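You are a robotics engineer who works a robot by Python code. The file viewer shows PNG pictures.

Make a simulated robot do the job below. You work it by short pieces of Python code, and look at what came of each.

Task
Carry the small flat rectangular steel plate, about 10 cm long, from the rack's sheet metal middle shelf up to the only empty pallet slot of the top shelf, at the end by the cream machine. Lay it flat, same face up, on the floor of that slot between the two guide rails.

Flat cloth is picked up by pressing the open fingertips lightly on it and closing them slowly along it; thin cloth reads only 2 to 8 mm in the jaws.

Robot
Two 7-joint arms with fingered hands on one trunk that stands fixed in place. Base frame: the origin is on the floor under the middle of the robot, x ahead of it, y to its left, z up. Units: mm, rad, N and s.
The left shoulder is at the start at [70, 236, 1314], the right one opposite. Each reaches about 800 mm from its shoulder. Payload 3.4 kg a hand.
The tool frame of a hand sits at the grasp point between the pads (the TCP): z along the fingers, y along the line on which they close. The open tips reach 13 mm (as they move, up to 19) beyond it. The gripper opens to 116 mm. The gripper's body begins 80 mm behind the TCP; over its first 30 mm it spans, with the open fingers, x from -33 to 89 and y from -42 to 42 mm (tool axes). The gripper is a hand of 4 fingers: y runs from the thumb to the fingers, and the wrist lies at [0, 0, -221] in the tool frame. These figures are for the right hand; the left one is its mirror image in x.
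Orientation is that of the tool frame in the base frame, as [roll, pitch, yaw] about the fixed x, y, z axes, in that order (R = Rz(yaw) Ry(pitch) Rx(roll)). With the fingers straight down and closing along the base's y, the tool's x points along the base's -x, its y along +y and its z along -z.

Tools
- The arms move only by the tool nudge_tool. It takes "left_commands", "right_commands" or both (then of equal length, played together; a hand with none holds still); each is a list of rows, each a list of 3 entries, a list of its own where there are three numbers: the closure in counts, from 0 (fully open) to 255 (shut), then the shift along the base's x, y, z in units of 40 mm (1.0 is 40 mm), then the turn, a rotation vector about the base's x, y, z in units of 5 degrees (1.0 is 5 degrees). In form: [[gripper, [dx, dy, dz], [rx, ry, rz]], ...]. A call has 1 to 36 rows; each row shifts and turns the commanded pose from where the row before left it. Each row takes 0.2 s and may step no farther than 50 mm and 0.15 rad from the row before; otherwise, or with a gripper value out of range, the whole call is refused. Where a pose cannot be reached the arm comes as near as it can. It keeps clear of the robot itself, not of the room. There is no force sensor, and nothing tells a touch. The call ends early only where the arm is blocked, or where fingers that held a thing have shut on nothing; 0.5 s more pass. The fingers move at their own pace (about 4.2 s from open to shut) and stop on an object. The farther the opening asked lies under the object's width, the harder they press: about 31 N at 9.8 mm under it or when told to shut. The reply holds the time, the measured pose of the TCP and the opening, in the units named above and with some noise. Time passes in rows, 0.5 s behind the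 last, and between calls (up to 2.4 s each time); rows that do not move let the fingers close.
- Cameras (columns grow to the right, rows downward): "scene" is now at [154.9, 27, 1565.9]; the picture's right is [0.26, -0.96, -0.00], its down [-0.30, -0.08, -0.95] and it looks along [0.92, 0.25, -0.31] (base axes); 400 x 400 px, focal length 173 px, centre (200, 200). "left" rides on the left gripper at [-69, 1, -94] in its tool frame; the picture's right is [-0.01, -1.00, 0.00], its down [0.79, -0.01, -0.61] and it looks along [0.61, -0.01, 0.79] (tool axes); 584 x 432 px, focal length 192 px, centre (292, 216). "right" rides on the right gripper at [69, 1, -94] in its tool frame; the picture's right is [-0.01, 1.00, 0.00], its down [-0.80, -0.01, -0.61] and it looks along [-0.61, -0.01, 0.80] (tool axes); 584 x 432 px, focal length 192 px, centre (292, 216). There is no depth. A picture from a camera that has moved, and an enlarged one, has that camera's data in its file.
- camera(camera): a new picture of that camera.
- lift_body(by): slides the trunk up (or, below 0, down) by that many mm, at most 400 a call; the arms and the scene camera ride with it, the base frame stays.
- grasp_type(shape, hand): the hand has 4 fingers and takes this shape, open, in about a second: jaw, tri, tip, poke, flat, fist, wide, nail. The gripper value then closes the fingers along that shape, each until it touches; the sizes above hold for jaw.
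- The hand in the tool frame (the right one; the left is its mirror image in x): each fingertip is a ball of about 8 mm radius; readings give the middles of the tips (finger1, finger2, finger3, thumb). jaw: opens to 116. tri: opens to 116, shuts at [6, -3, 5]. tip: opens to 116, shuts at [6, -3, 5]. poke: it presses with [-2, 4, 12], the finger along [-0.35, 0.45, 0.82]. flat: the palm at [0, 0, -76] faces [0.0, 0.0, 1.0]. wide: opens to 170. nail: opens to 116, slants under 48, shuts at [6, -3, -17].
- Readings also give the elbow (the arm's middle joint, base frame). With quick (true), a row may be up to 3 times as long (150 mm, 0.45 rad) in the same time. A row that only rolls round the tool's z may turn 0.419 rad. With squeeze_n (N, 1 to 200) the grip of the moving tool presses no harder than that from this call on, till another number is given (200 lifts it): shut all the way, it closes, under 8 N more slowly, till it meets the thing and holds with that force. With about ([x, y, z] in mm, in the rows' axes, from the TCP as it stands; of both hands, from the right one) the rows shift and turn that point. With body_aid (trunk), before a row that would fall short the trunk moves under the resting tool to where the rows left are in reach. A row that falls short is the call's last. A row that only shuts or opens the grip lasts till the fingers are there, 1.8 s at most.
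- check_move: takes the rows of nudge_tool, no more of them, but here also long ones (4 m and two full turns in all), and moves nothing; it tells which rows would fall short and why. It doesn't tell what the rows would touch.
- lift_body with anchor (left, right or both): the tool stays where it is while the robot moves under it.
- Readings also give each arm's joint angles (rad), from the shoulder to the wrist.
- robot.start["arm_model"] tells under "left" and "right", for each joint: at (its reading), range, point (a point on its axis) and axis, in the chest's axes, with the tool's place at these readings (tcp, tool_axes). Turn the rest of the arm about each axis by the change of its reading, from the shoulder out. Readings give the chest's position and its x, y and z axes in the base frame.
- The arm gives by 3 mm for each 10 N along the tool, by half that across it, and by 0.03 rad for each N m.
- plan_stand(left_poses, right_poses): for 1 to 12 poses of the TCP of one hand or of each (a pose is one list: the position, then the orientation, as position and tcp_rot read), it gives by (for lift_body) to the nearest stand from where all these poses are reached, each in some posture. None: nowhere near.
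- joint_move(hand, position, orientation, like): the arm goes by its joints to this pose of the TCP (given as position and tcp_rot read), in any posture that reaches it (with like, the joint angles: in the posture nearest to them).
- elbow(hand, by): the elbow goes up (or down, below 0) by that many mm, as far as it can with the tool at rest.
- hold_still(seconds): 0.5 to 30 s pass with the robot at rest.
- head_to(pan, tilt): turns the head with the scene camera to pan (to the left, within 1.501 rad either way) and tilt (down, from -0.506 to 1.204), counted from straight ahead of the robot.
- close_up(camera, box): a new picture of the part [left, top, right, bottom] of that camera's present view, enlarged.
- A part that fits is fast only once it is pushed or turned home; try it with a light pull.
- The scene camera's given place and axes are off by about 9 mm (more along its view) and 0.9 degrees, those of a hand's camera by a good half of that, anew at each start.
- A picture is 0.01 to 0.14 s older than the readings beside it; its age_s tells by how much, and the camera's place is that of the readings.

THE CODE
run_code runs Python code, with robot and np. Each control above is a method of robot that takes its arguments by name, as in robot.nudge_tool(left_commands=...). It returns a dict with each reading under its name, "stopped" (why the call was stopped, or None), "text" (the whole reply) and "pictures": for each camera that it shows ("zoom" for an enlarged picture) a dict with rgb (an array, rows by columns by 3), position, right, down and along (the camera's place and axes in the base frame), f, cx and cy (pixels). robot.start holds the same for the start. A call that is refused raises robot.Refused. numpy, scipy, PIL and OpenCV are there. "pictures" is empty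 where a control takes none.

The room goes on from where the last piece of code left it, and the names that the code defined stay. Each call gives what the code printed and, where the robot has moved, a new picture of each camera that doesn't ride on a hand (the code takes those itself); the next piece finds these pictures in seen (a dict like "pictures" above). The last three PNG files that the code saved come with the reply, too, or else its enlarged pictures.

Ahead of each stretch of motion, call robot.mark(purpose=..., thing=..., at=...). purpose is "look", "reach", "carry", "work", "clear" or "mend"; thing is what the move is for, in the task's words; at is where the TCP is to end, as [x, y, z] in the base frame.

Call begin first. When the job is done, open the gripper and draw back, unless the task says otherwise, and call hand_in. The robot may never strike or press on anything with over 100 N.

Request:
begin()

```text
The code runs in /workdir/runs/start0.
t: 0.0
left_position: [392.0, 152.7, 1501.9]
left_tcp_rot: [3.141, 0.0, 3.141]
left_opening: 115.8
left_shape: jaw
left_fingertips: [[-19.2, 66.1, 5.2], [18.9, 65.9, 4.9], [18.8, -66.3, 4.3], [-19.5, -65.8, 4.6]]
left_joint angles: [2.883, 0.243, -2.382, 1.072, -0.389, 2.009, -1.021]
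left_elbow: [159.7, 283.9, 1569.2]
right_position: [402.7, -237.3, 1395.1]
right_tcp_rot: [3.142, 0.0, -3.141]
right_opening: 116.1
right_shape: jaw
right_fingertips: [[18.8, 65.6, 4.7], [-18.3, 66.4, 4.6], [-19.7, -65.5, 4.6], [19.1, -66.5, 5.1]]
right_joint angles: [-0.344, 2.431, 0.894, 1.574, 2.405, -1.838, -0.908]
right_elbow: [161.7, -399.8, 1517.0]
trunk travel left (down, up): [-821.0, 119.0]
chest position: [2.0, -0.8, 1314.5]
chest axes: [[1.0, 0.0, -0.002], [0.0, 1.0, 0.0005], [0.002, -0.0005, 1.0]]
head pan, tilt: [0.267, 0.318]
at 0 s; pictures: scene
```

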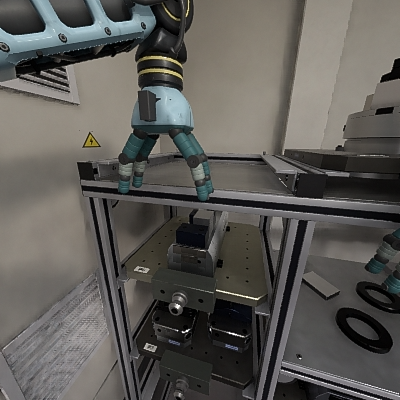

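```python
from PIL import Image
import json
def save(p,name,scale=1):
    im=Image.fromarray(np.asarray(p['rgb']).astype(np.uint8))
    if scale!=1: im=im.resize((int(im.width*scale),int(im.height*scale)),Image.LANCZOS)
    im.save(name)
def info(p):
    return {k:(np.round(v,4).tolist() if k!='rgb' else np.asarray(v).shape) for k,v in p.items()}
print(robot.start.keys())
print(robot.start['arm_model'])
P={}
for c in ['scene','left','right']:
    r=robot.camera(camera=c); P[c+'0']=r['pictures'][c]; print(c,info(P[c+'0'])); save(P[c+'0'],c+'.png',2.5 if c=='scene' else 2)
```

```text
dict_keys(['stopped', 'text', 't', 'left_position', 'left_tcp_rot', 'left_opening', 'left_shape', 'left_fingertips', 'left_joint angles', 'left_elbow', 'right_position', 'right_tcp_rot', 'right_opening', 'right_shape', 'right_fingertips', 'right_joint angles', 'right_elbow', 'trunk travel left (down, up)', 'chest position', 'chest axes', 'head pan, tilt', 'pictures', 'arm_model'])
{'left': {'at': [2.88416, 0.2419, -2.3829, 1.07163, -0.38938, 2.00957, -1.02137], 'range': [[-1.15192, 2.96706], [-0.40143, 2.56563], [-2.56563, 2.56563], [0.03491, 2.51327], [-2.86234, 2.86234], [-2.00713, 2.00713], [-3.00197, 3.00197]], 'point': [[67.3, 169.8, 0.1], [67.3, 236.7, 0.1], [87.4, 256.4, 77.2], [155.7, 283.2, 256.3], [226.5, 252.6, 321.9], [385.6, 155.3, 410.5], [385.8, 155.2, 355.5]], 'axis': [[0.0, -1.0, 0.0005], [-0.9675, 0.0001, 0.2527], [-0.2453, -0.24, -0.9393], [0.6217, 0.7045, -0.3424], [-0.7705, 0.4715, -0.4289], [0.5217, 0.8531, 0.0005], [-0.0041, 0.0019, 1.0]], 'slides': [False, False, False, False, False, False, False], 'tcp': [386.5, 154.9, 189.1], 'tool_axes': [[-1.0, -0.0006, -0.0041], [-0.0006, 1.0, -0.0019], [0.0041, -0.0019, -1.0]]}, 'right': {'at': [-0.34313, 2.43089, 0.89308, 1.57499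, 2.40489, -1.83766, -0.90809], 'range': [[-1.15192, 2.96706], [-0.40143, 2.56563], [-2.56563, 2.56563], [0.03491, 2.51327], [-2.86234, 2.86234], [-2.00713, 2.00713], [-3.00197, 3.00197]], 'point': [[67.3, -168.6, 0.3], [67.3, -235.5, 0.3], [88.1, -289.0, 59.0], [158.4, -396.8, 203.5], [239.6, -357.8, 249.8], [396.4, -235.4, 304.7], [396.6, -235.4, 249.7]], 'axis': [[0.0, -1.0, 0.0005], [-0.9424, 0.0002, 0.3344], [0.2535, -0.652, 0.7146], [-0.5974, 0.4755, 0.6458], [0.7598, 0.5933, 0.266], [0.6149, -0.7886, 0.0025], [0.0034, -0.0005, -1.0]], 'slides': [False, False, False, False, False, False, False], 'tcp': [397.2, -235.5, 83.3], 'tool_axes': [[-1.0, 0.0004, -0.0034], [0.0005, 1.0, -0.0005], [0.0034, -0.0005, -1.0]]}}
scene {'position': [154.9, 27.0, 1565.9], 'right': [0.2637, -0.9646, -0.001], 'down': [-0.303, -0.0818, -0.9495], 'along': [0.9158, 0.2507, -0.3139], 'f': 173.3, 'cx': 200.0, 'cy': 200.0, 'age_s': 0.132, 'rgb': (400, 400, 3)}
left {'position': [461.4, 154.0, 1597.5], 'right': [0.0093, -1.0, 0.0006], 'down': [-0.7953, -0.007, 0.6063], 'along': [-0.6062, -0.0062, -0.7953], 'f': 192.5, 'cx': 292.0, 'cy': 216.0, 'age_s': 0.118, 'rgb': (432, 584, 3)}
right {'position': [334.8, -235.8, 1488.1], 'right': [0.0111, 1.0, 0.0022], 'down': [0.7961, -0.0101, 0.6052], 'along': [0.6052, -0.005, -0.7961], 'f': 192.5, 'cx': 292.0, 'cy': 216.0, 'age_s': 0.107, 'rgb': (432, 584, 3)}
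at 0 s; pictures: scene.png, left.png, right.png
```

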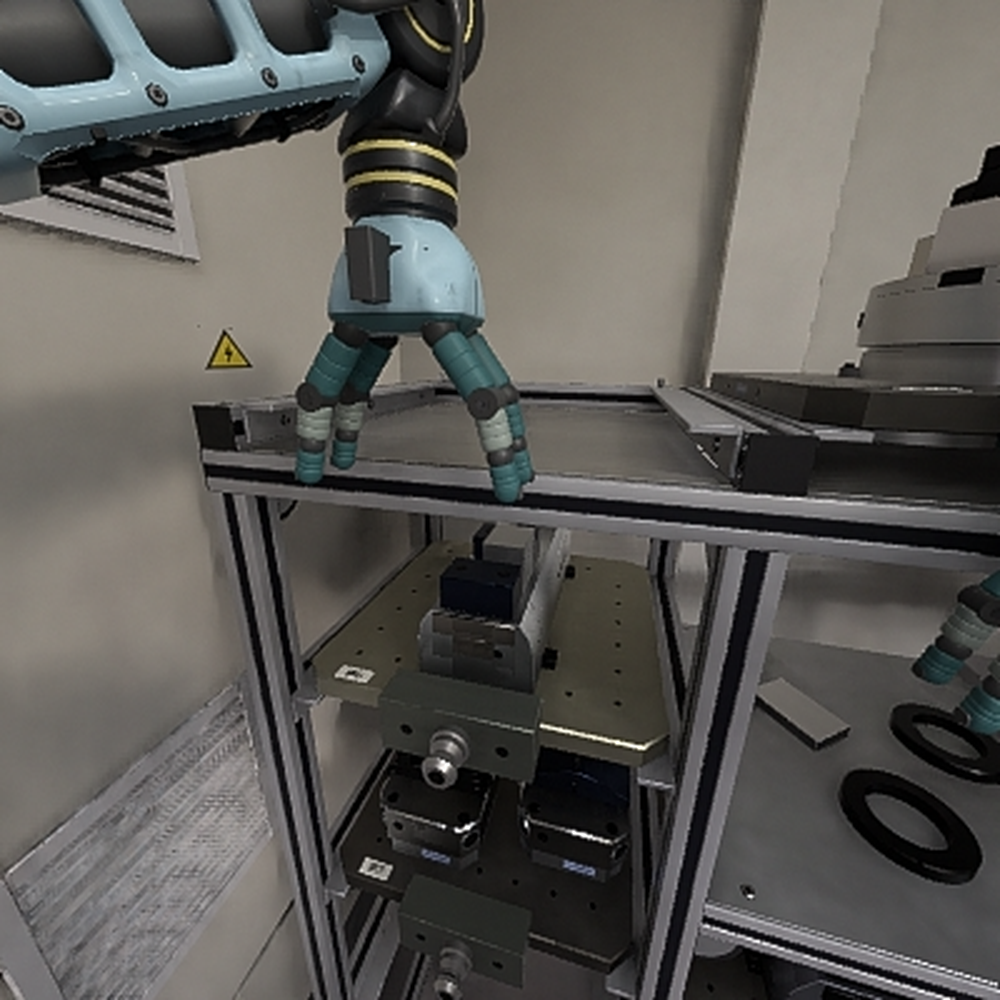

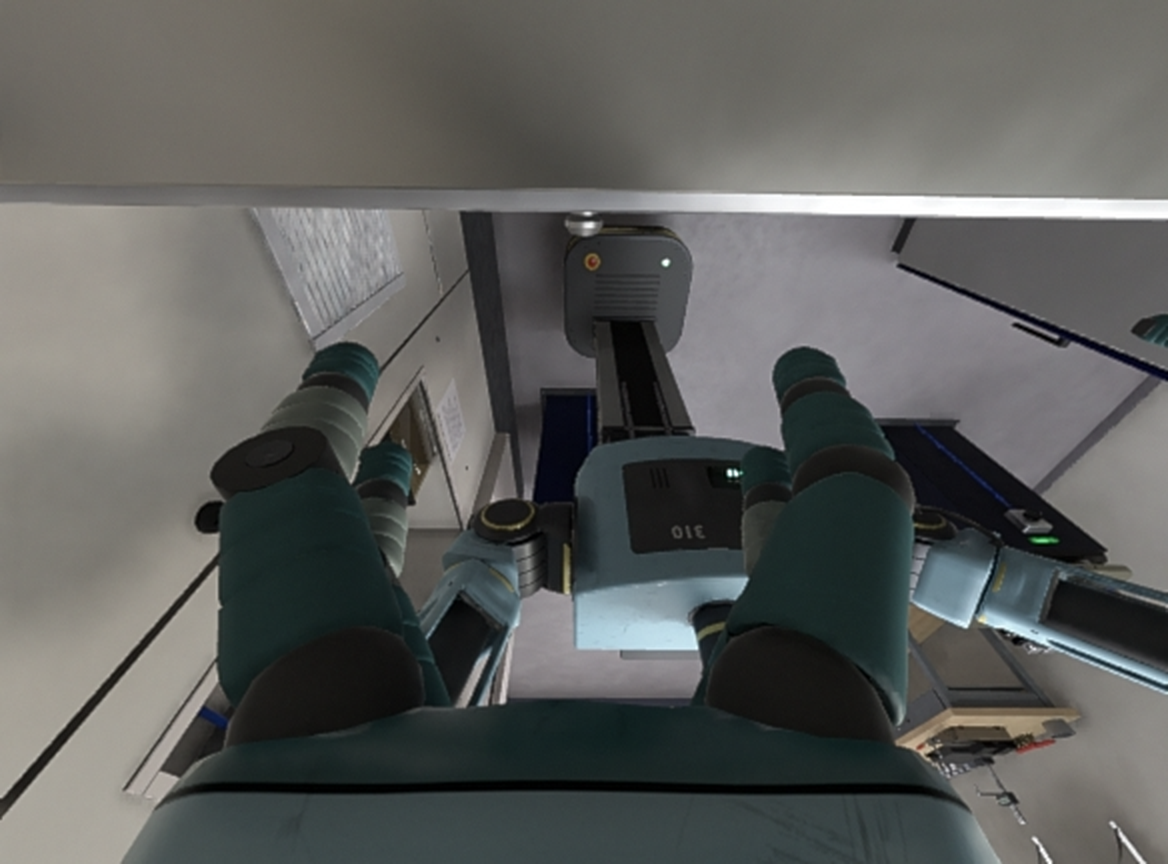

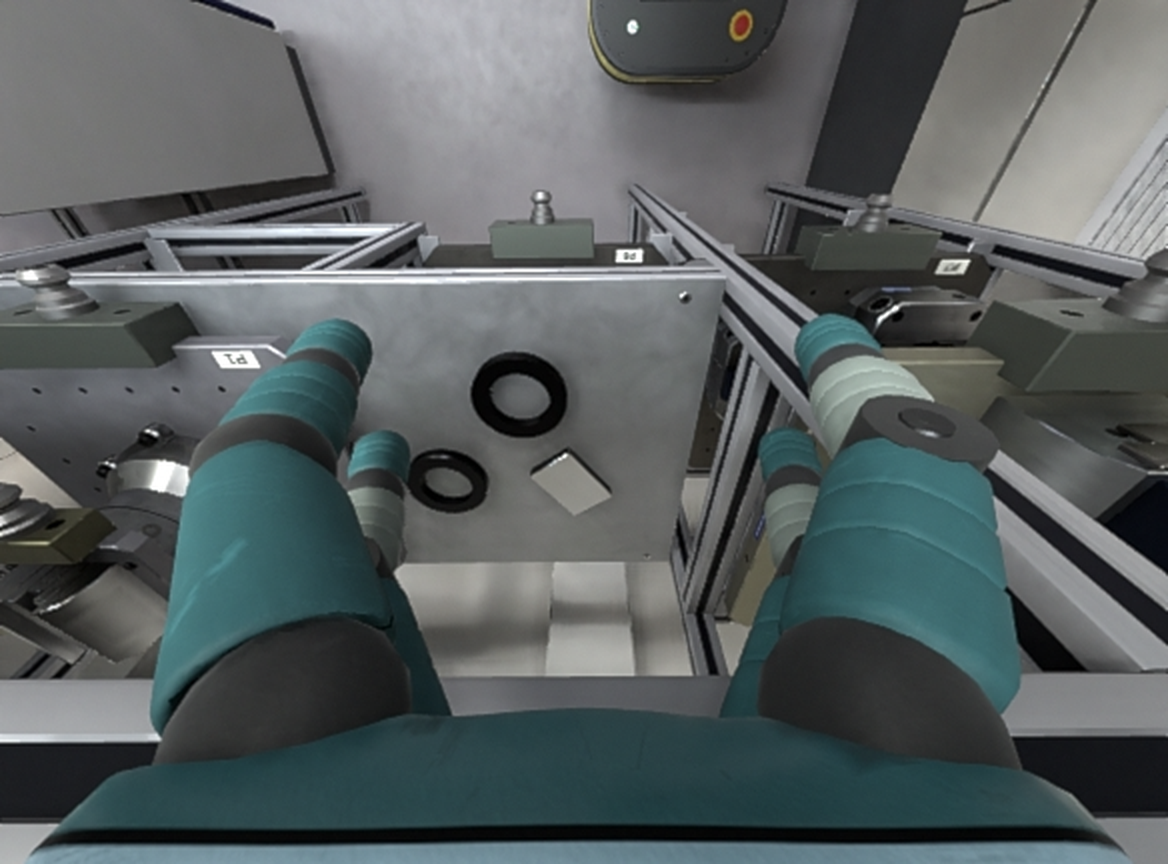

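```python
def zoom(cam,box,name):
    r=robot.close_up(camera=cam,box=box); p=r['pictures']['zoom']; P[name]=p; print(name,info(p)); save(p,name+'.png'); return p
zoom('scene',[285,250,355,320],'zs1')
zoom('right',[245,205,335,272],'zr1')
```

```text
zs1 {'position': [154.9, 27.0, 1565.9], 'right': [0.2637, -0.9646, -0.001], 'down': [-0.303, -0.0818, -0.9495], 'along': [0.9158, 0.2507, -0.3139], 'f': 990.4, 'cx': -485.7, 'cy': -285.7, 'age_s': 0.132, 'rgb': (400, 400, 3)}
zr1 {'position': [334.8, -235.8, 1488.1], 'right': [0.0111, 1.0, 0.0022], 'down': [0.7961, -0.0101, 0.6052], 'along': [0.6052, -0.005, -0.7961], 'f': 1241.4, 'cx': 304.9, 'cy': 70.9, 'age_s': 0.107, 'rgb': (432, 584, 3)}
at 0 s; pictures: zs1.png, zr1.png
```

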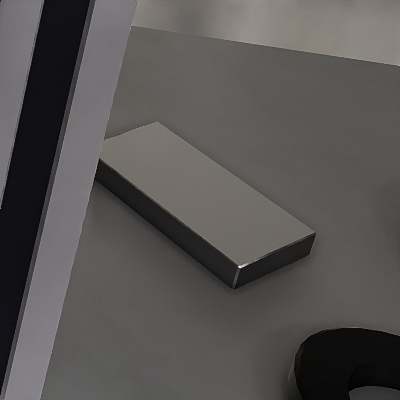

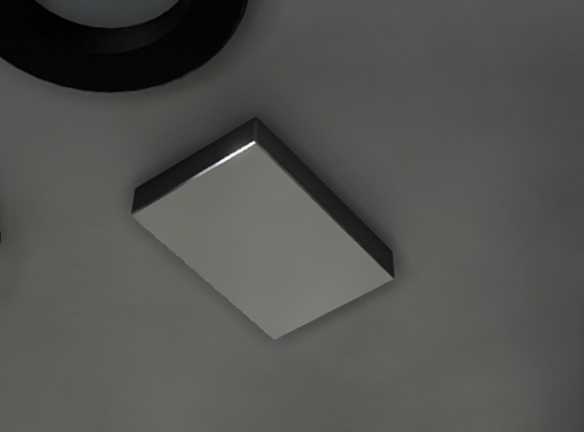

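```python
def ray(p,uv):
    d=np.array(p['along'])+np.array(p['right'])*(uv[0]-p['cx'])/p['f']+np.array(p['down'])*(uv[1]-p['cy'])/p['f']
    return np.array(p['position'],float), d/np.linalg.norm(d)
def tri(*obs):
    A=np.zeros((3,3));b=np.zeros(3);rs=[]
    for p,uv in obs:
        o,d=ray(p,uv);M=np.eye(3)-np.outer(d,d);A+=M;b+=M@o;rs.append((o,M))
    X=np.linalg.solve(A,b)
    return np.round(X,1),[round(float(np.linalg.norm(M@(X-o))),1) for o,M in rs]
def onplane(p,uv,val,ax=2):
    o,d=ray(p,uv);return np.round(o+d*(val-o[ax])/d[ax],1)
def proj(p,X):
    v=np.array(X,float)-np.array(p['position']);z=v@np.array(p['along'])
    return np.array([p['cx']+p['f']*(v@np.array(p['right']))/z,p['cy']+p['f']*(v@np.array(p['down']))/z])
for n,a,b in [('A',(240,267),(256,142)),('B',(316,233),(131,213)),('C',(157,122),(275,340)),("A'",(235,289),(256,118)),("B'",(309,254),(135,189))]:
    print(n,tri((P['zs1'],a),(P['zr1'],b)))
# screw on shelf
print('screw',tri((P['scene0'],(748/2.5,891/2.5)),(P['right0'],(684/2,297/2))))
print('ring1',tri((P['scene0'],(908/2.5,822/2.5)),(P['right0'],(519/2,396/2))))
```

```text
A (array([ 683.5, -258.3, 1085.7]), [4.2, 4.2])
B (array([ 733.1, -317.6, 1077. ]), [4.2, 4.2])
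C (array([ 815.4, -254.7, 1079.4]), [1.9, 1.9])
A' (array([ 682.9, -258.6, 1070.3]), [4.1, 4.1])
B' (array([ 733. , -317.4, 1060.9]), [4.2, 4.2])
screw (array([ 472.1, -129. , 1086.8]), [6.9, 6.9])
ring1 (array([ 594. , -315.9, 1080.7]), [6.4, 6.4])
at 0 s; pictures: none, as the robot has not moved
```

```python
def mosaic(cam,n=4):
    base=robot.camera(camera=cam)['pictures'][cam]
    H,W=np.asarray(base['rgb']).shape[:2]
    out=np.zeros((H*n,W*n,3),np.uint8)
    for i in range(n):
        for j in range(n):
            p=robot.close_up(camera=cam,box=[j*W/n,i*H/n,(j+1)*W/n,(i+1)*H/n])['pictures']['zoom']
            out[i*H:(i+1)*H,j*W:(j+1)*W]=np.asarray(p['rgb'])
    m=dict(base);m['rgb']=out;m['f']=base['f']*n;m['cx']=base['cx']*n;m['cy']=base['cy']*n
    return m
P['S0']=mosaic('scene');P['R0']=mosaic('right');P['L0']=mosaic('left')
save(P['S0'],'S0.png');save(P['R0'],'R0.png');save(P['L0'],'L0.png')
```

```text
at 0 s; pictures: S0.png
```

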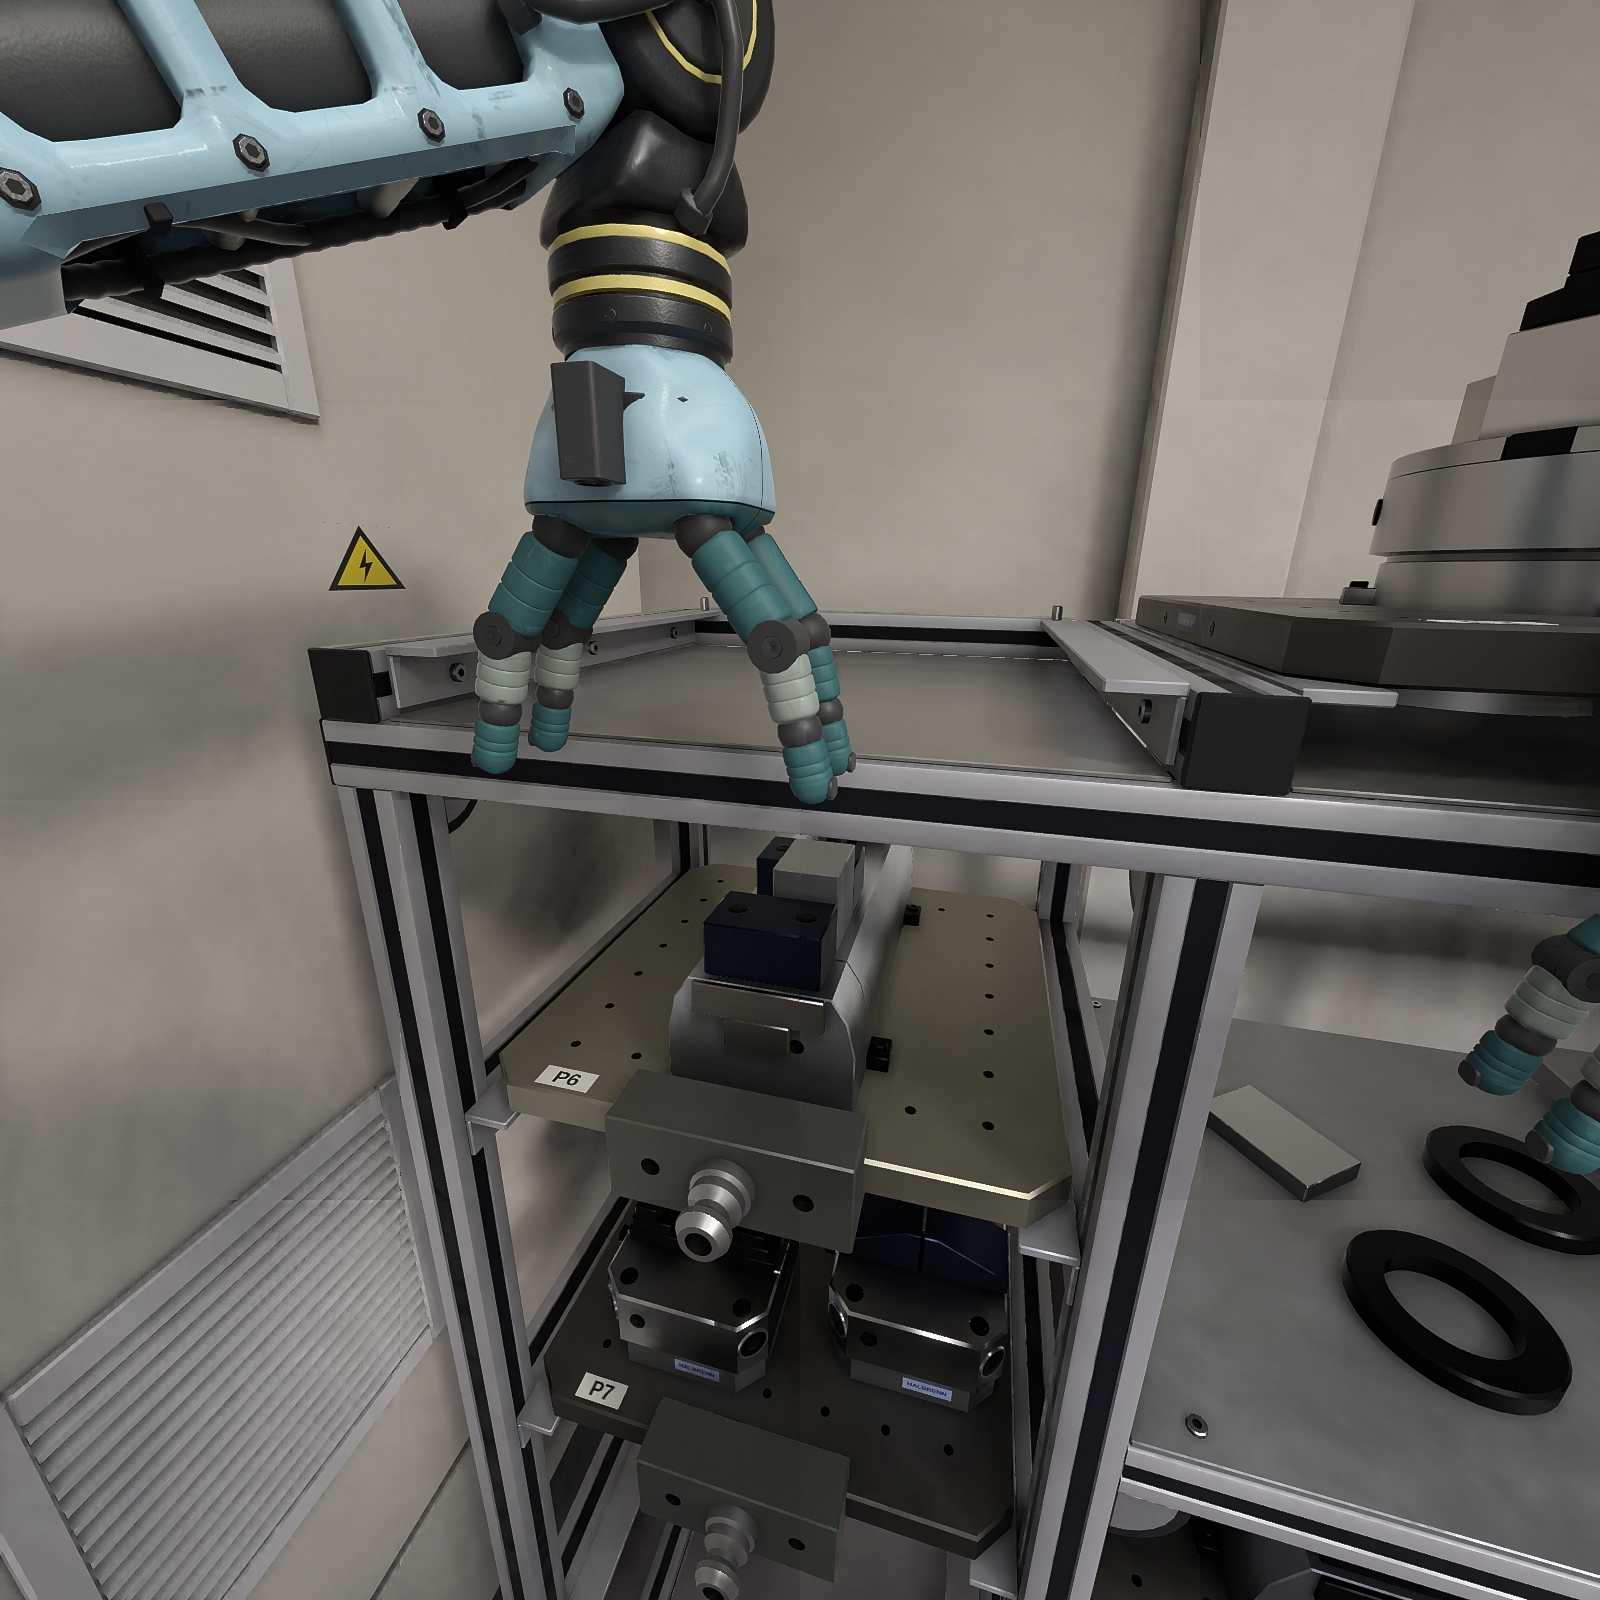

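View /workdir/runs/start0/R0.png

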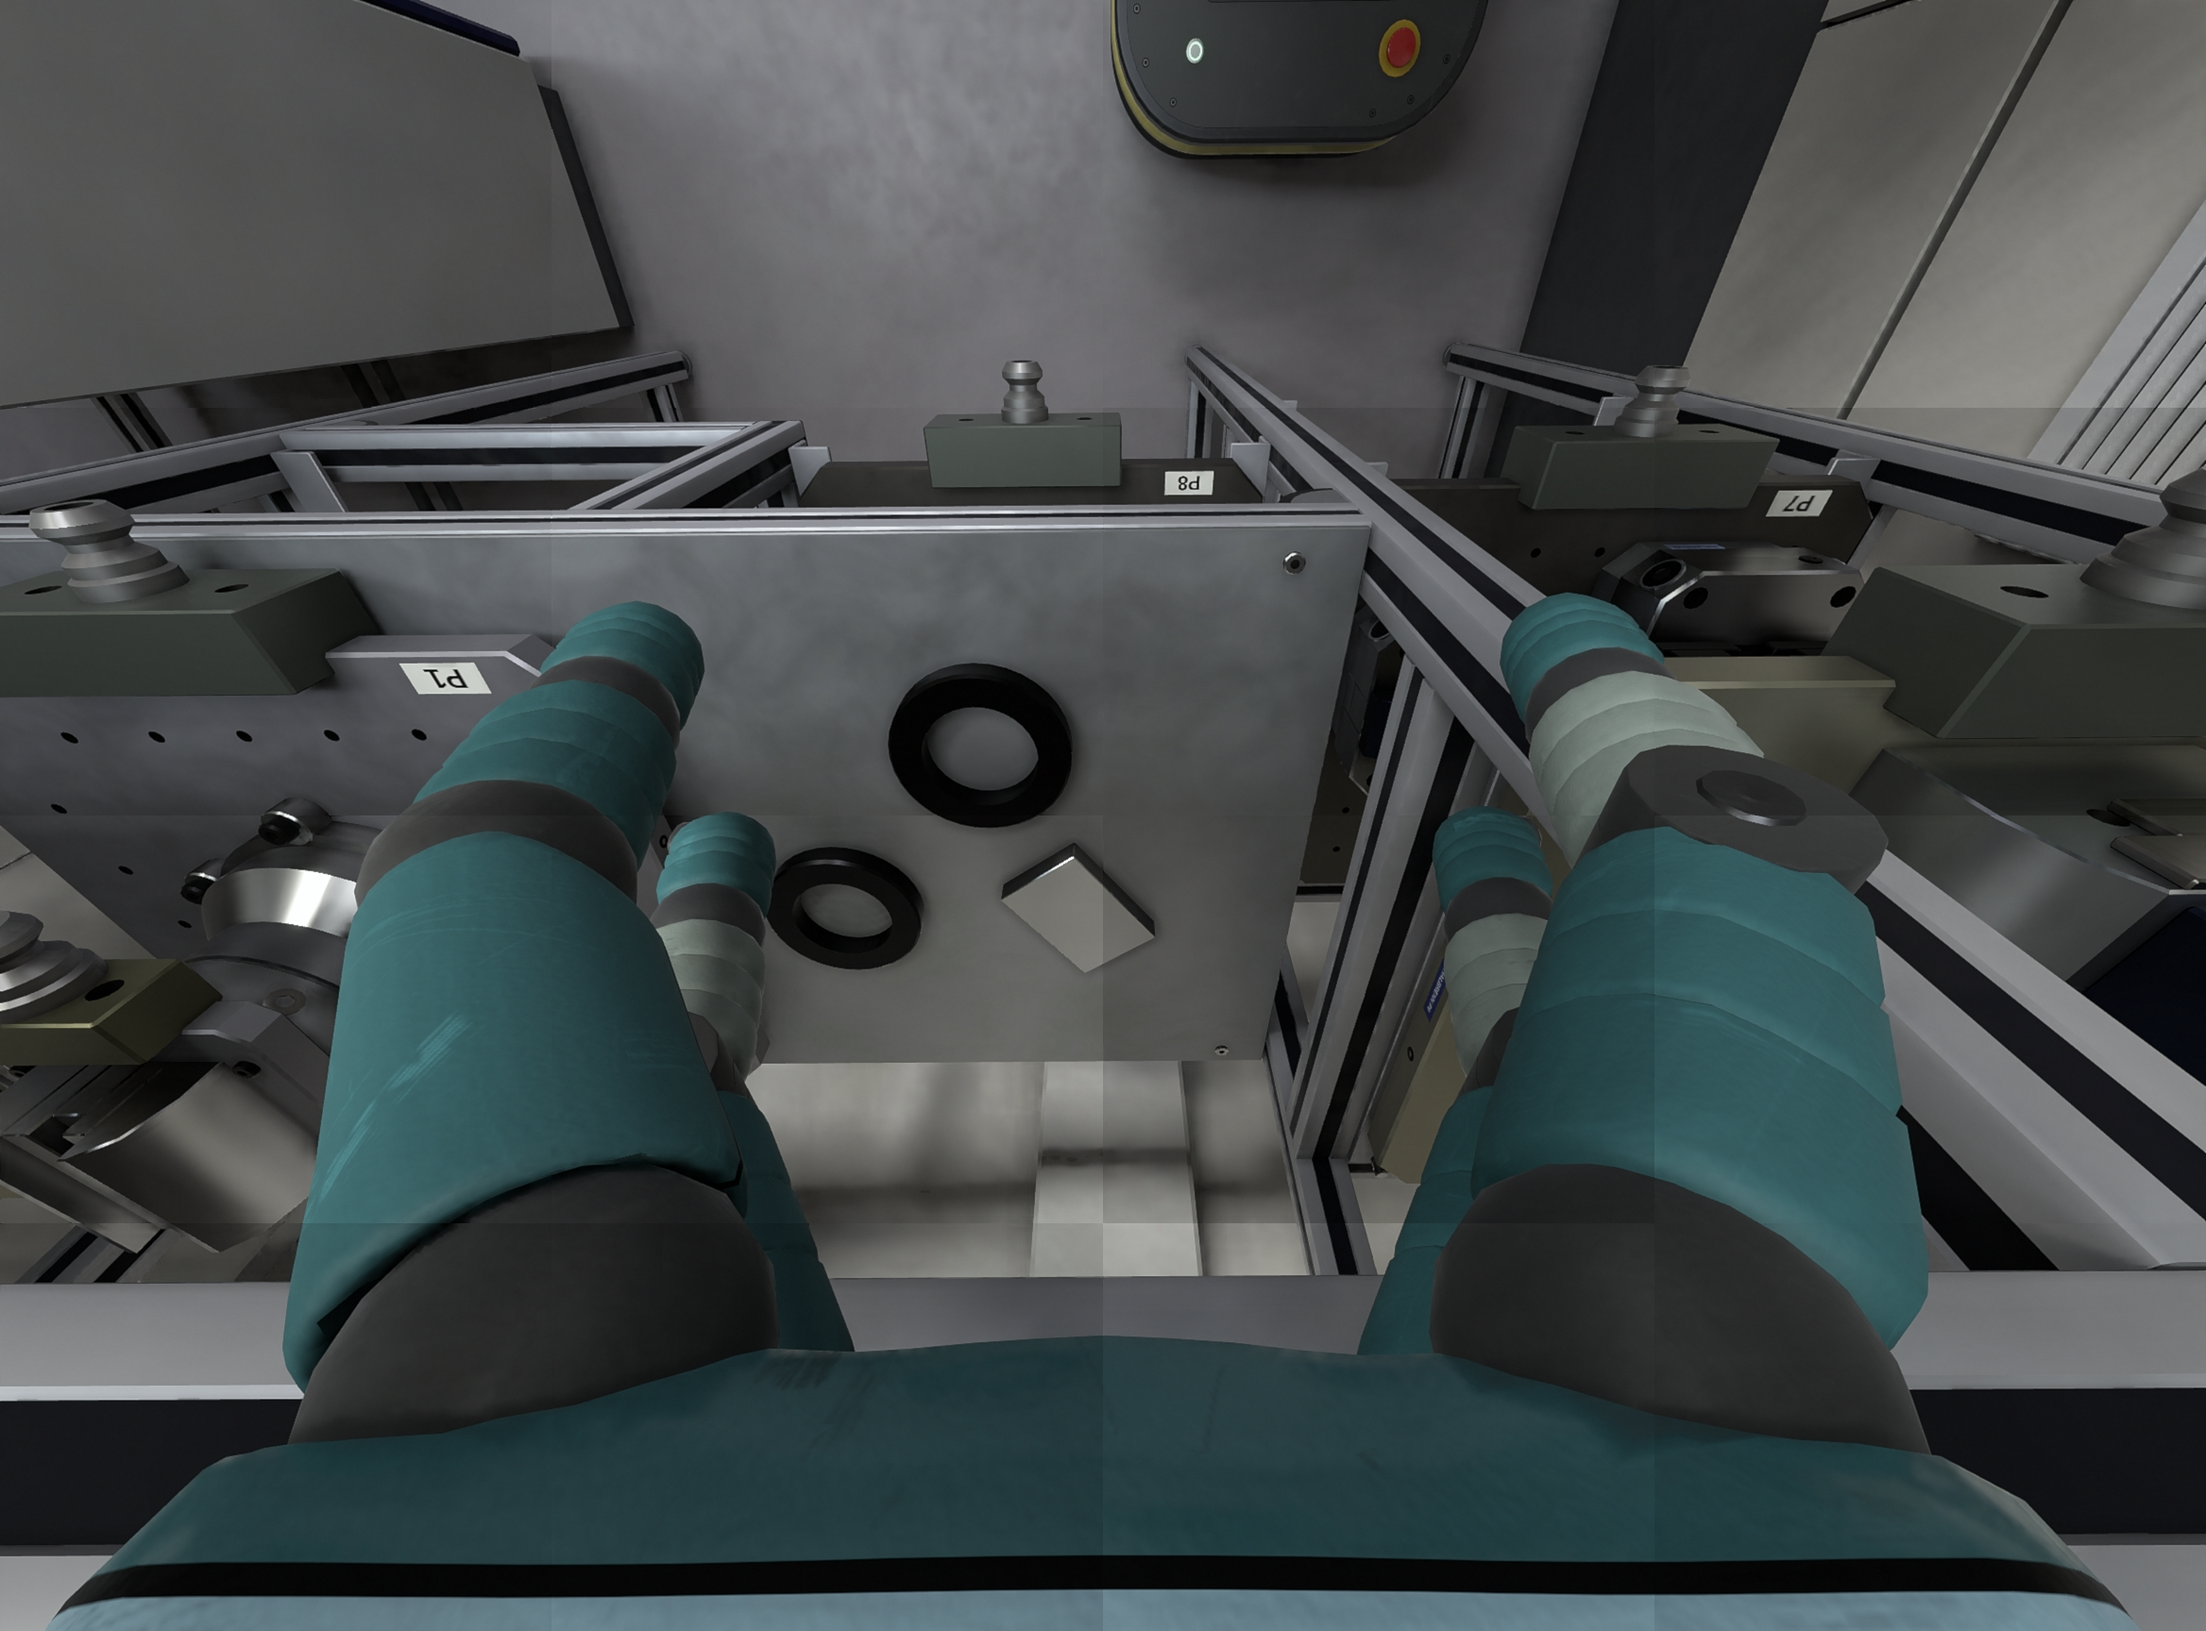

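View /workdir/runs/start0/L0.png

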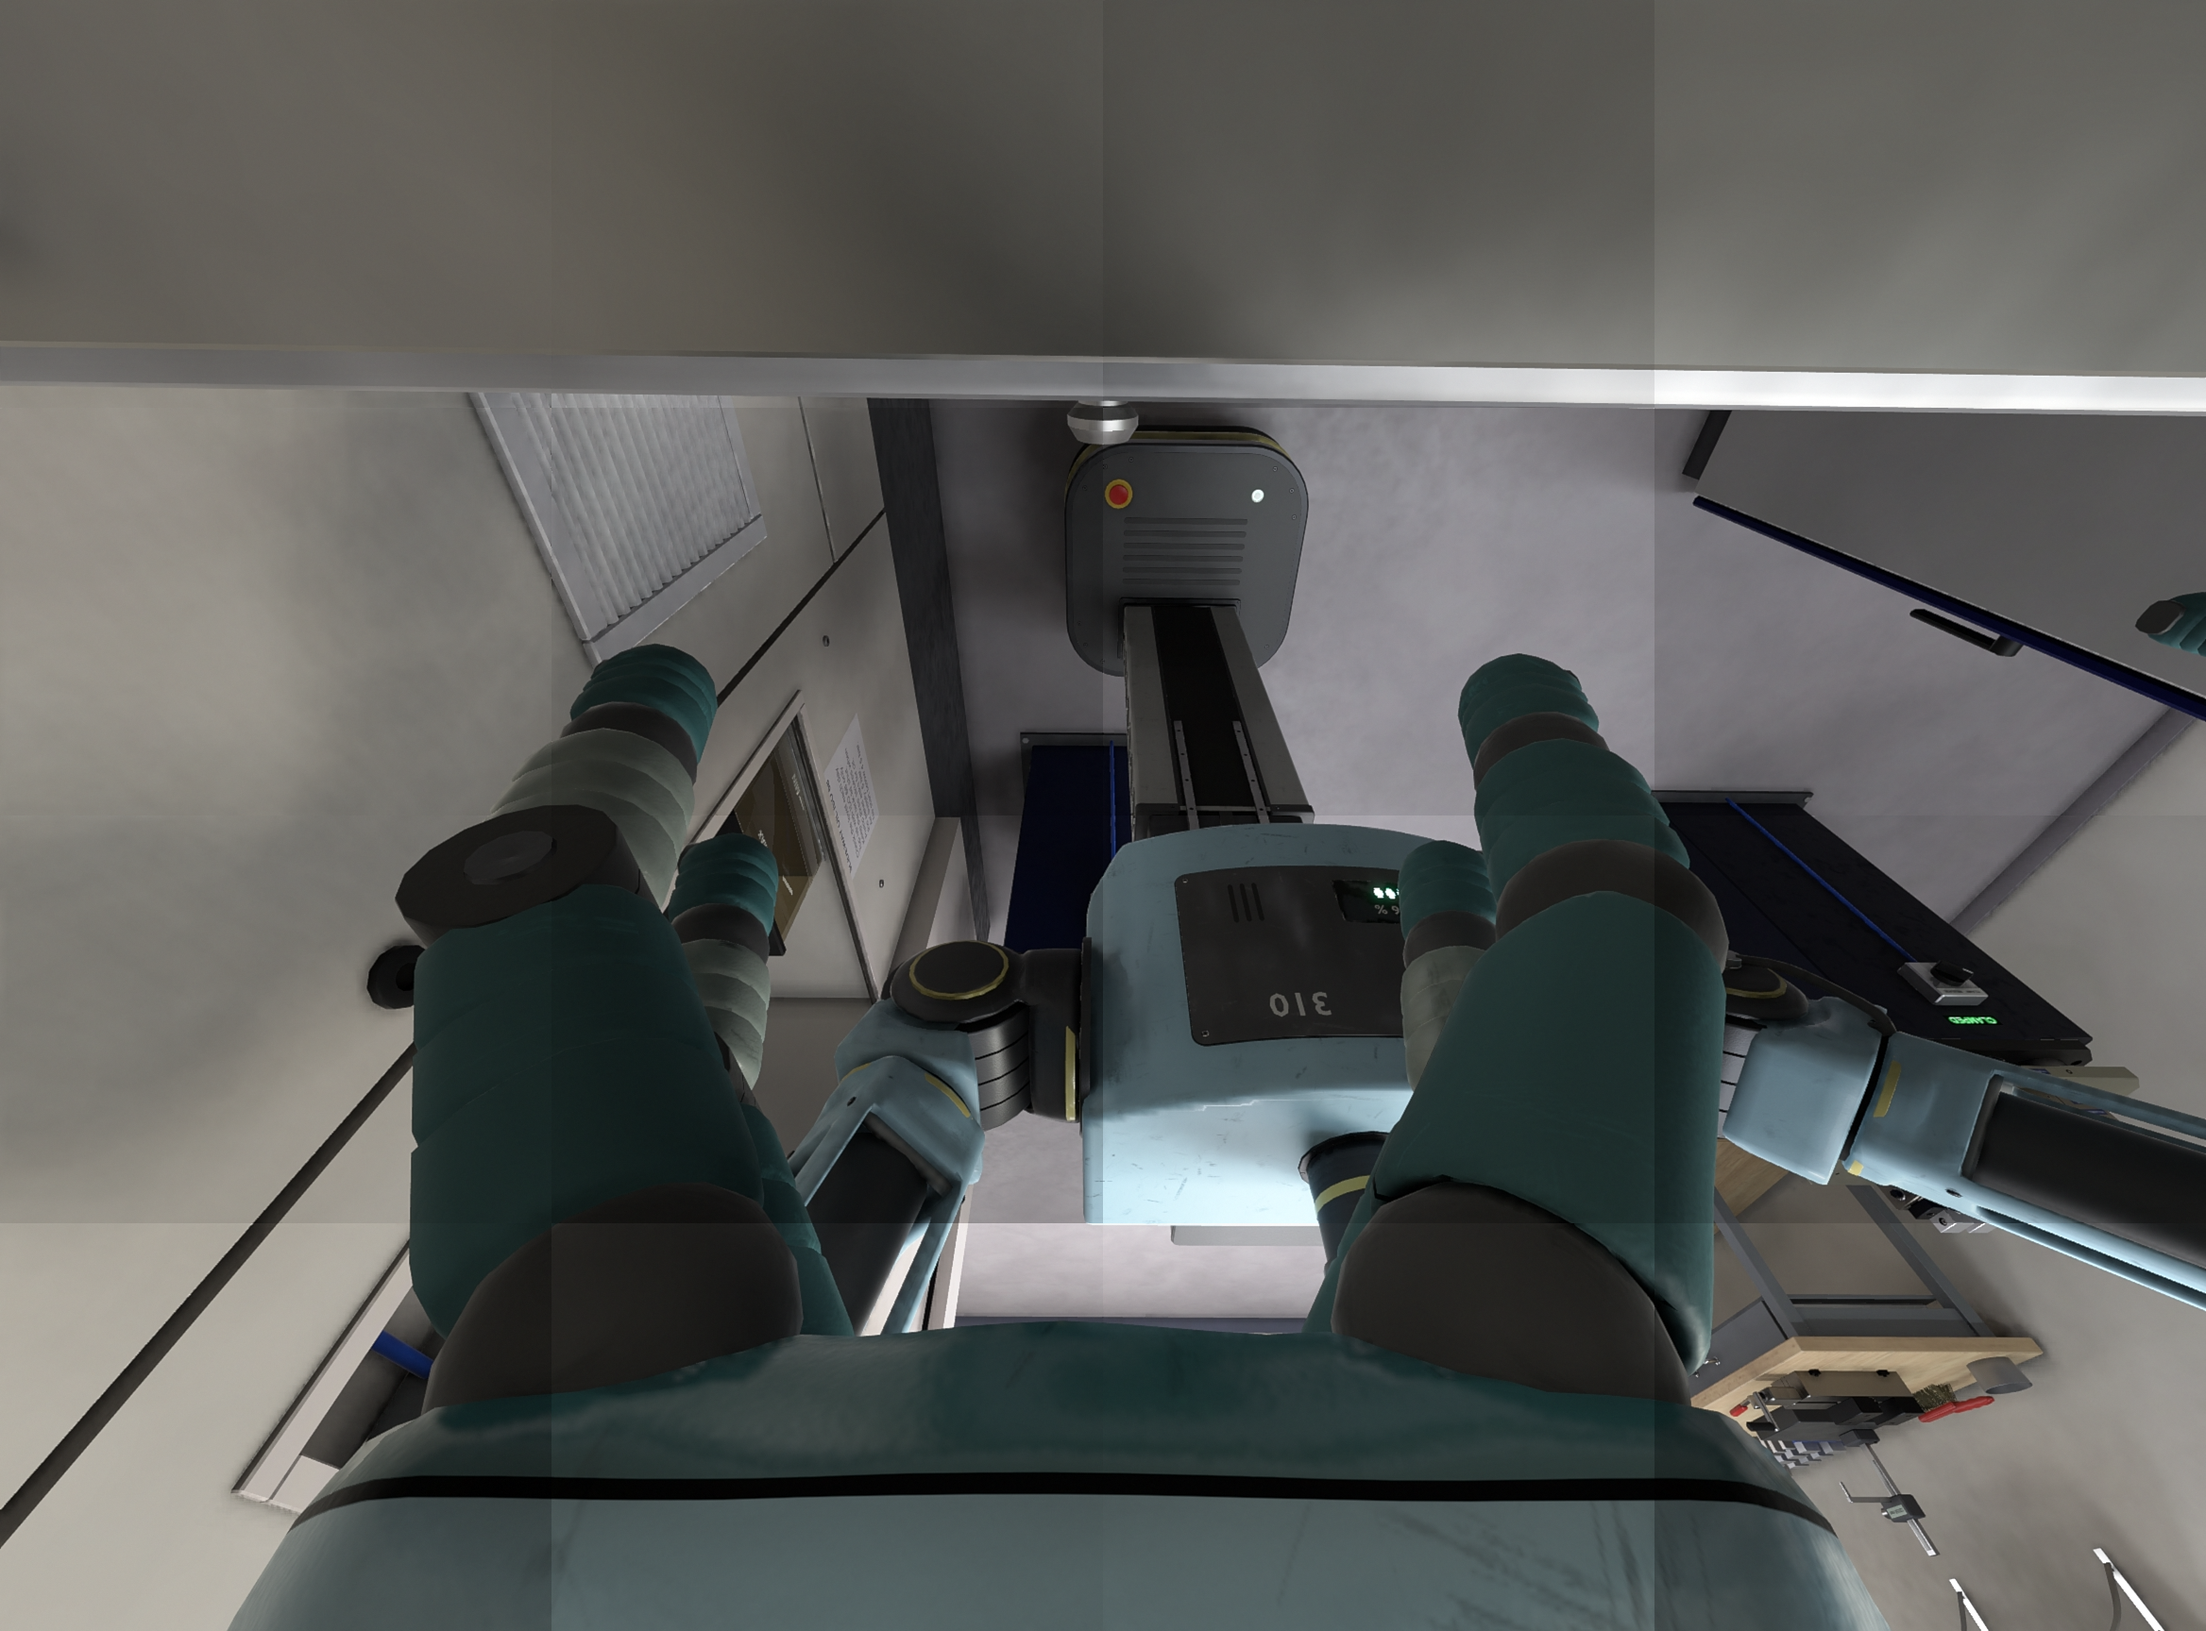

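```python
robot.mark(purpose="look",thing="steel plate on the middle shelf",at=[402.7,-237.3,1395.1])
r=robot.head_to(pan=-0.5,tilt=0.45)
print(r['text'])
R1=r
P['S1']=mosaic('scene');print(info(P['S1']));save(P['S1'],'S1.png')
```

```text
t: 1.5
left_position: [392.4, 152.6, 1501.6]
left_tcp_rot: [3.14, -0.001, 3.141]
left_opening: 115.8
left_shape: jaw
left_fingertips: [[-19.2, 66.1, 5.2], [18.9, 65.9, 4.9], [18.8, -66.3, 4.3], [-19.5, -65.8, 4.6]]
left_joint angles: [2.882, 0.241, -2.382, 1.07, -0.389, 2.011, -1.021]
left_elbow: [159.7, 283.9, 1569.2]
right_position: [402.5, -237.5, 1395.0]
right_tcp_rot: [3.14, -0.002, -3.141]
right_opening: 116.1
right_shape: jaw
right_fingertips: [[18.8, 65.6, 4.7], [-18.3, 66.4, 4.6], [-19.7, -65.5, 4.6], [19.1, -66.5, 5.1]]
right_joint angles: [-0.342, 2.429, 0.894, 1.576, 2.405, -1.838, -0.908]
right_elbow: [159.8, -398.4, 1517.6]
trunk travel left (down, up): [-821.0, 119.0]
chest position: [2.0, -0.8, 1314.5]
chest axes: [[1.0, 0.0, -0.0021], [0.0, 1.0, 0.0005], [0.0021, -0.0005, 1.0]]
head pan, tilt: [-0.499, 0.45]
{'position': [144.0, -50.3, 1552.0], 'right': [-0.4786, -0.878, 0.0006], 'down': [-0.3841, 0.2088, -0.8994], 'along': [0.7896, -0.4306, -0.4372], 'f': 693.2, 'cx': 800.0, 'cy': 800.0, 'age_s': 0.136, 'rgb': (1600, 1600, 3)}
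at 2 s; pictures: scene, S1.png
```

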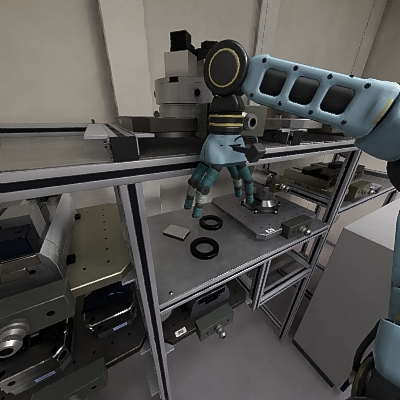

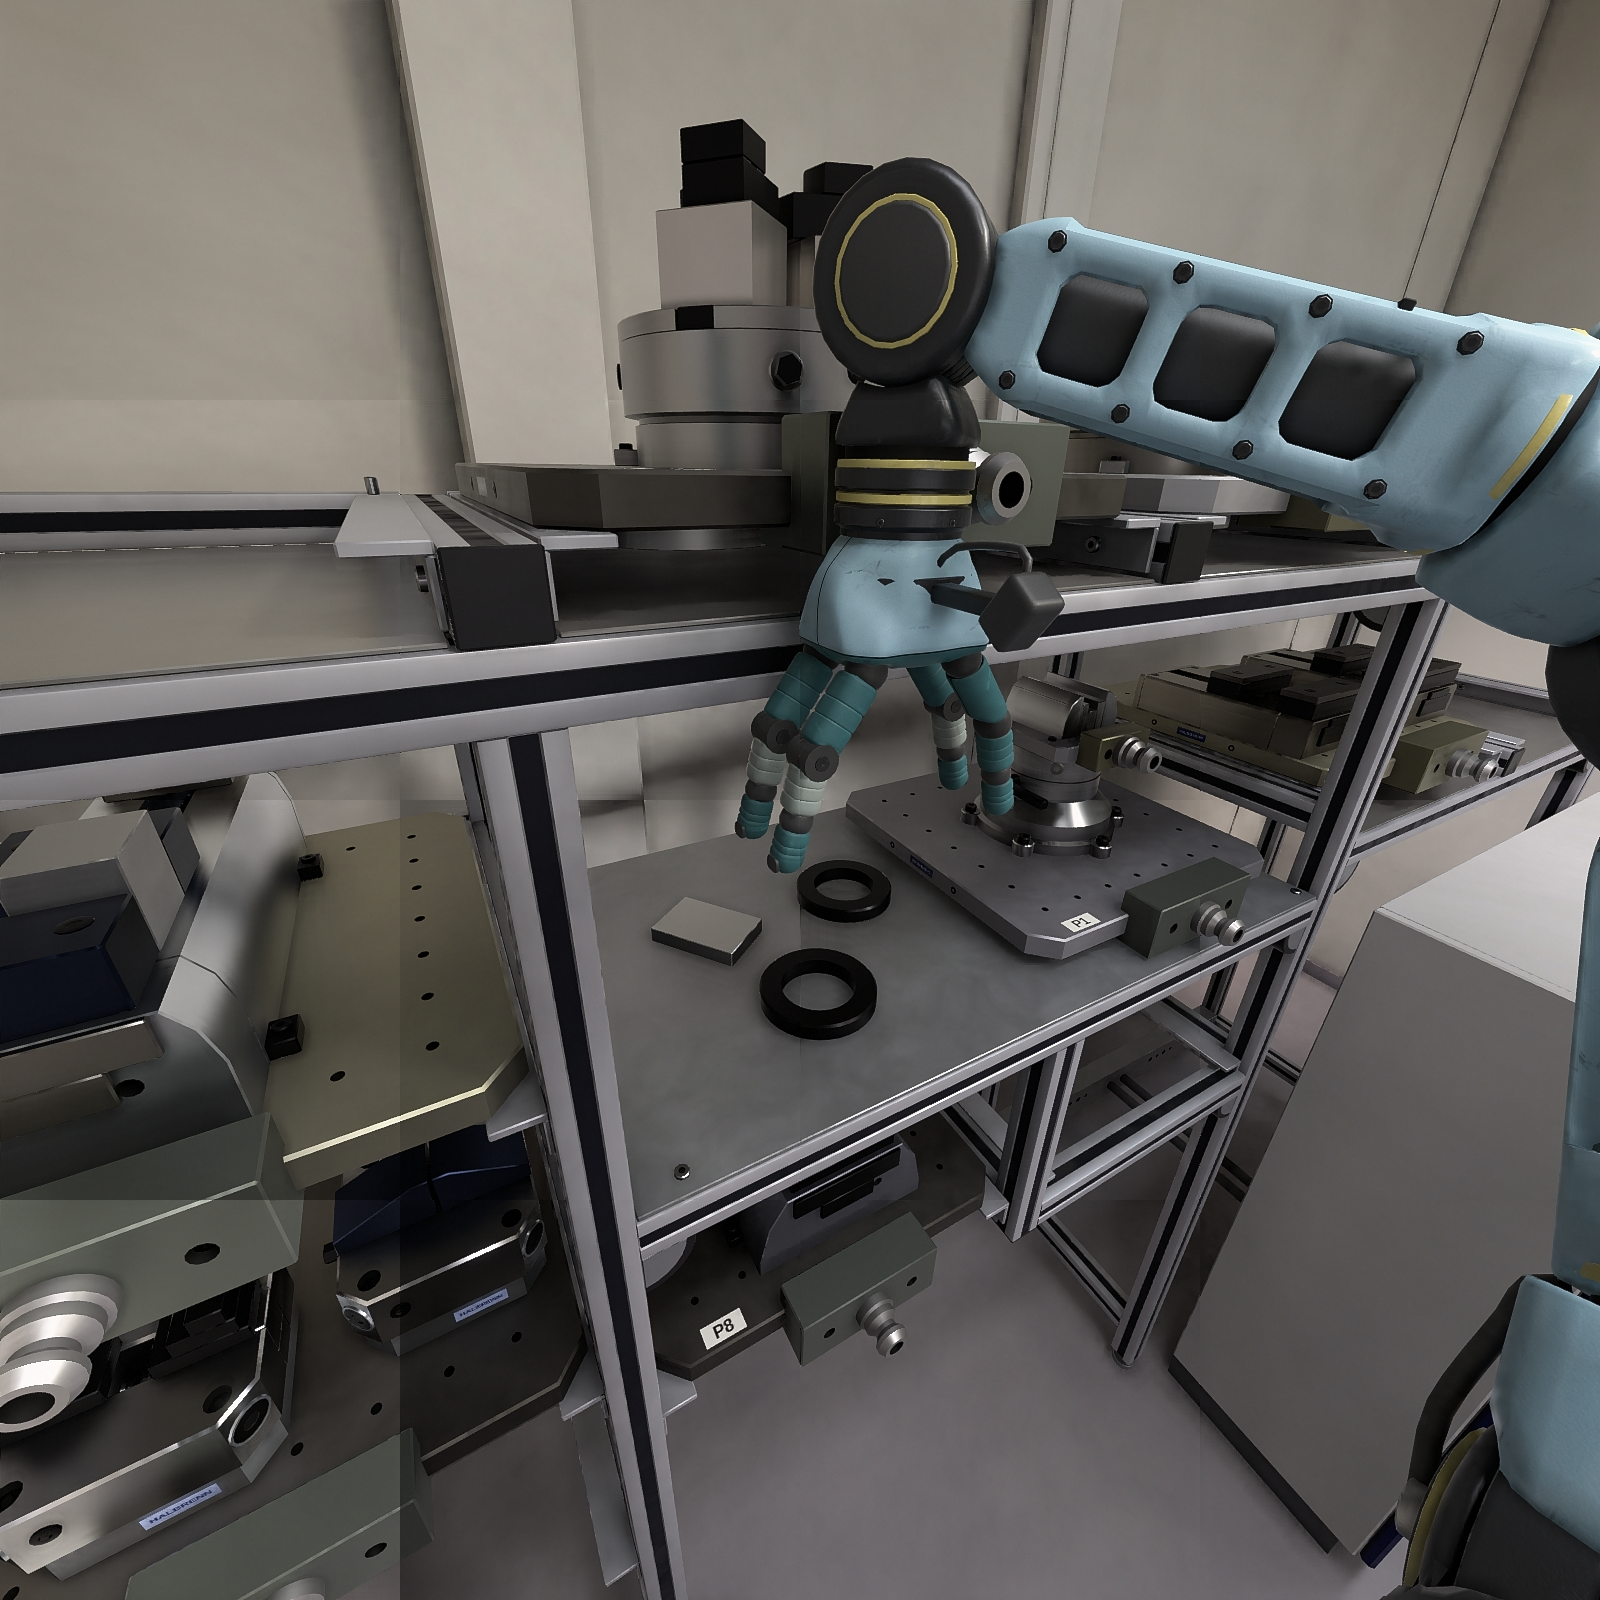

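```python
from scipy.spatial.transform import Rotation as Rot
from scipy.optimize import least_squares
k=2336/2233
def D(u,v): return (u*k,v*k)
obs={
'screwF':[('S0',(1197,1424)),('S1',(682,1170)),('R0',D(1310,571))],
'screwB':[('S0',(1097,1003)),('R0',D(1237,1064))],
'A':[('zs1',(240,267)),('zr1',(256,142)),('S1',(732,953))],
'B':[('zs1',(316,233)),('zr1',(131,213)),('S1',(762,921))],
'C':[('zs1',(157,122)),('zr1',(275,340)),('S1',(687,897))],
'D':[('zr1',(395,278)),('S1',(652,926))],
'Ab':[('zs1',(235,289)),('zr1',(256,118)),('S1',(733,965))],
'Bb':[('zs1',(309,254)),('zr1',(135,189))],
'h1':[('S0',(988,1126)),('S1',(432,1046))],'h2':[('S0',(910,1110)),('S1',(338,1076))],
'h3':[('S0',(989,1074)),('S1',(427,996))],'h4':[('S0',(989,1031)),('S1',(423,954))],
'h5':[('S0',(989,996)),('S1',(420,919))],'h6':[('S0',(989,965)),('S1',(417,887))],
'h7':[('S0',(989,938)),('S1',(414,860))],'h8':[('S0',(990,915)),('S1',(411,836))],'h9':[('S0',(941,909)),('S1',(351,848))],
'capTL':[('S0',(1196,694)),('S1',(437,546))],'capTR':[('S0',(1310,699)),('S1',(545,545))],
'capBL':[('S0',(1181,788)),('S1',(456,650))],'capBR':[('S0',(1290,795)),('S1',(556,640))],
'pin':[('S0',(1058,606)),('S1',(371,478))],
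'railtip':[('S0',(1103,681)),('S1',(335,543))],
'P1':[('S1',(1080,923)),('R0',D(451,687))],'P8':[('S1',(723,1329)),('R0',D(1203,489))],'P7':[('S0',(601,1390)),('R0',D(1821,510))],
'g1':[('S1',(1045,909)),('R0',D(424,744))],'g2':[('S1',(1077,897)),('R0',D(335,745))],'g3':[('S1',(1110,886)),('R0',D(247,746))],
'light':[('R0',D(1209,51)),('L0',D(1273,502))],'red':[('R0',D(1417,47)),('L0',D(1132,500))],
'blockhole':[('S0',(803,1203)),('S1',(202,1253)),('R0',D(2049,599))],
'postTR':[('S0',(1263,886)),('S1',(569,729))],
'postTL':[('S0',(1166,877)),('S1',(476,742))],
}
def Rm(rpy): return Rot.from_euler('xyz',rpy).as_matrix()
def tips(r,h): return np.array(r[h+'_position'])+np.array(r[h+'_fingertips'])@Rm(r[h+'_tcp_rot']).T
lt=tips(robot.start,'left');rt=tips(robot.start,'right')
for n in ['S0','S1','R0','L0']:
    print(n,[np.round(proj(P[n],x)/(k if n[0] in 'RL' else 1)).tolist() for x in list(lt)+list(rt)])
```

```text
S0 [[533.0, 737.0], [473.0, 758.0], [801.0, 782.0], [825.0, 755.0], [1613.0, 1166.0], [1527.0, 1084.0], [2040.0, 1159.0], [2248.0, 1276.0]]
S1 [[-1316.0, 819.0], [-1888.0, 937.0], [-292.0, 750.0], [-178.0, 702.0], [782.0, 862.0], [746.0, 828.0], [953.0, 775.0], [1002.0, 801.0]]
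R0 [[10150.0, 2046.0], [25352.0, 2496.0], [17992.0, 2552.0], [7469.0, 2069.0], [1559.0, 684.0], [1490.0, 876.0], [745.0, 890.0], [655.0, 691.0]]
L0 [[680.0, 681.0], [754.0, 875.0], [1485.0, 881.0], [1560.0, 689.0], [2235.0, 614.0], [2365.0, 475.0], [2874.0, 474.0], [2681.0, 618.0]]
at 2 s; pictures: none, as the robot has not moved
```

```python
from PIL import ImageDraw
def sph_outline(p,c,r):
    o=np.array(p['position']);v=c-o;d=np.linalg.norm(v);v/=d
    a=np.cross(v,[0.3,0.2,1]);a/=np.linalg.norm(a);b=np.cross(v,a);t=r/np.sqrt(d*d-r*r)
    return [proj(p,o+100*(v+t*(np.cos(s)*a+np.sin(s)*b))) for s in np.linspace(0,2*np.pi,40)]
def tipsheet(items,name,PP=None):
    PP=PP or P
    sheet=Image.new('RGB',(1600,400*((len(items)+3)//4)))
    for i,(n,x,h) in enumerate(items):
        p=PP[n];c=proj(p,x);x0,y0=int(c[0]-h),int(c[1]-h);s=200/h
        im=Image.fromarray(p['rgb']).crop((x0,y0,x0+2*h,y0+2*h)).resize((400,400),Image.BICUBIC);d=ImageDraw.Draw(im)
        d.line([((u-x0)*s,(v-y0)*s) for u,v in sph_outline(p,x,8)],fill=(255,0,0));d.text((3,3),f'{n} x0={x0} y0={y0} s={s}',fill=(255,255,0))
        sheet.paste(im,(400*(i%4),400*(i//4)))
    sheet.save(name)
items=[('S0',x,50) for x in lt]+[('S1',x,50) for x in rt]+[('R0',x,100) for x in rt]+[('S0',rt[1],50),('S0',rt[0],100),('L0',rt[0],100)]
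tipsheet(items,'tips.png')
```

```text
at 2 s; pictures: tips.png
```

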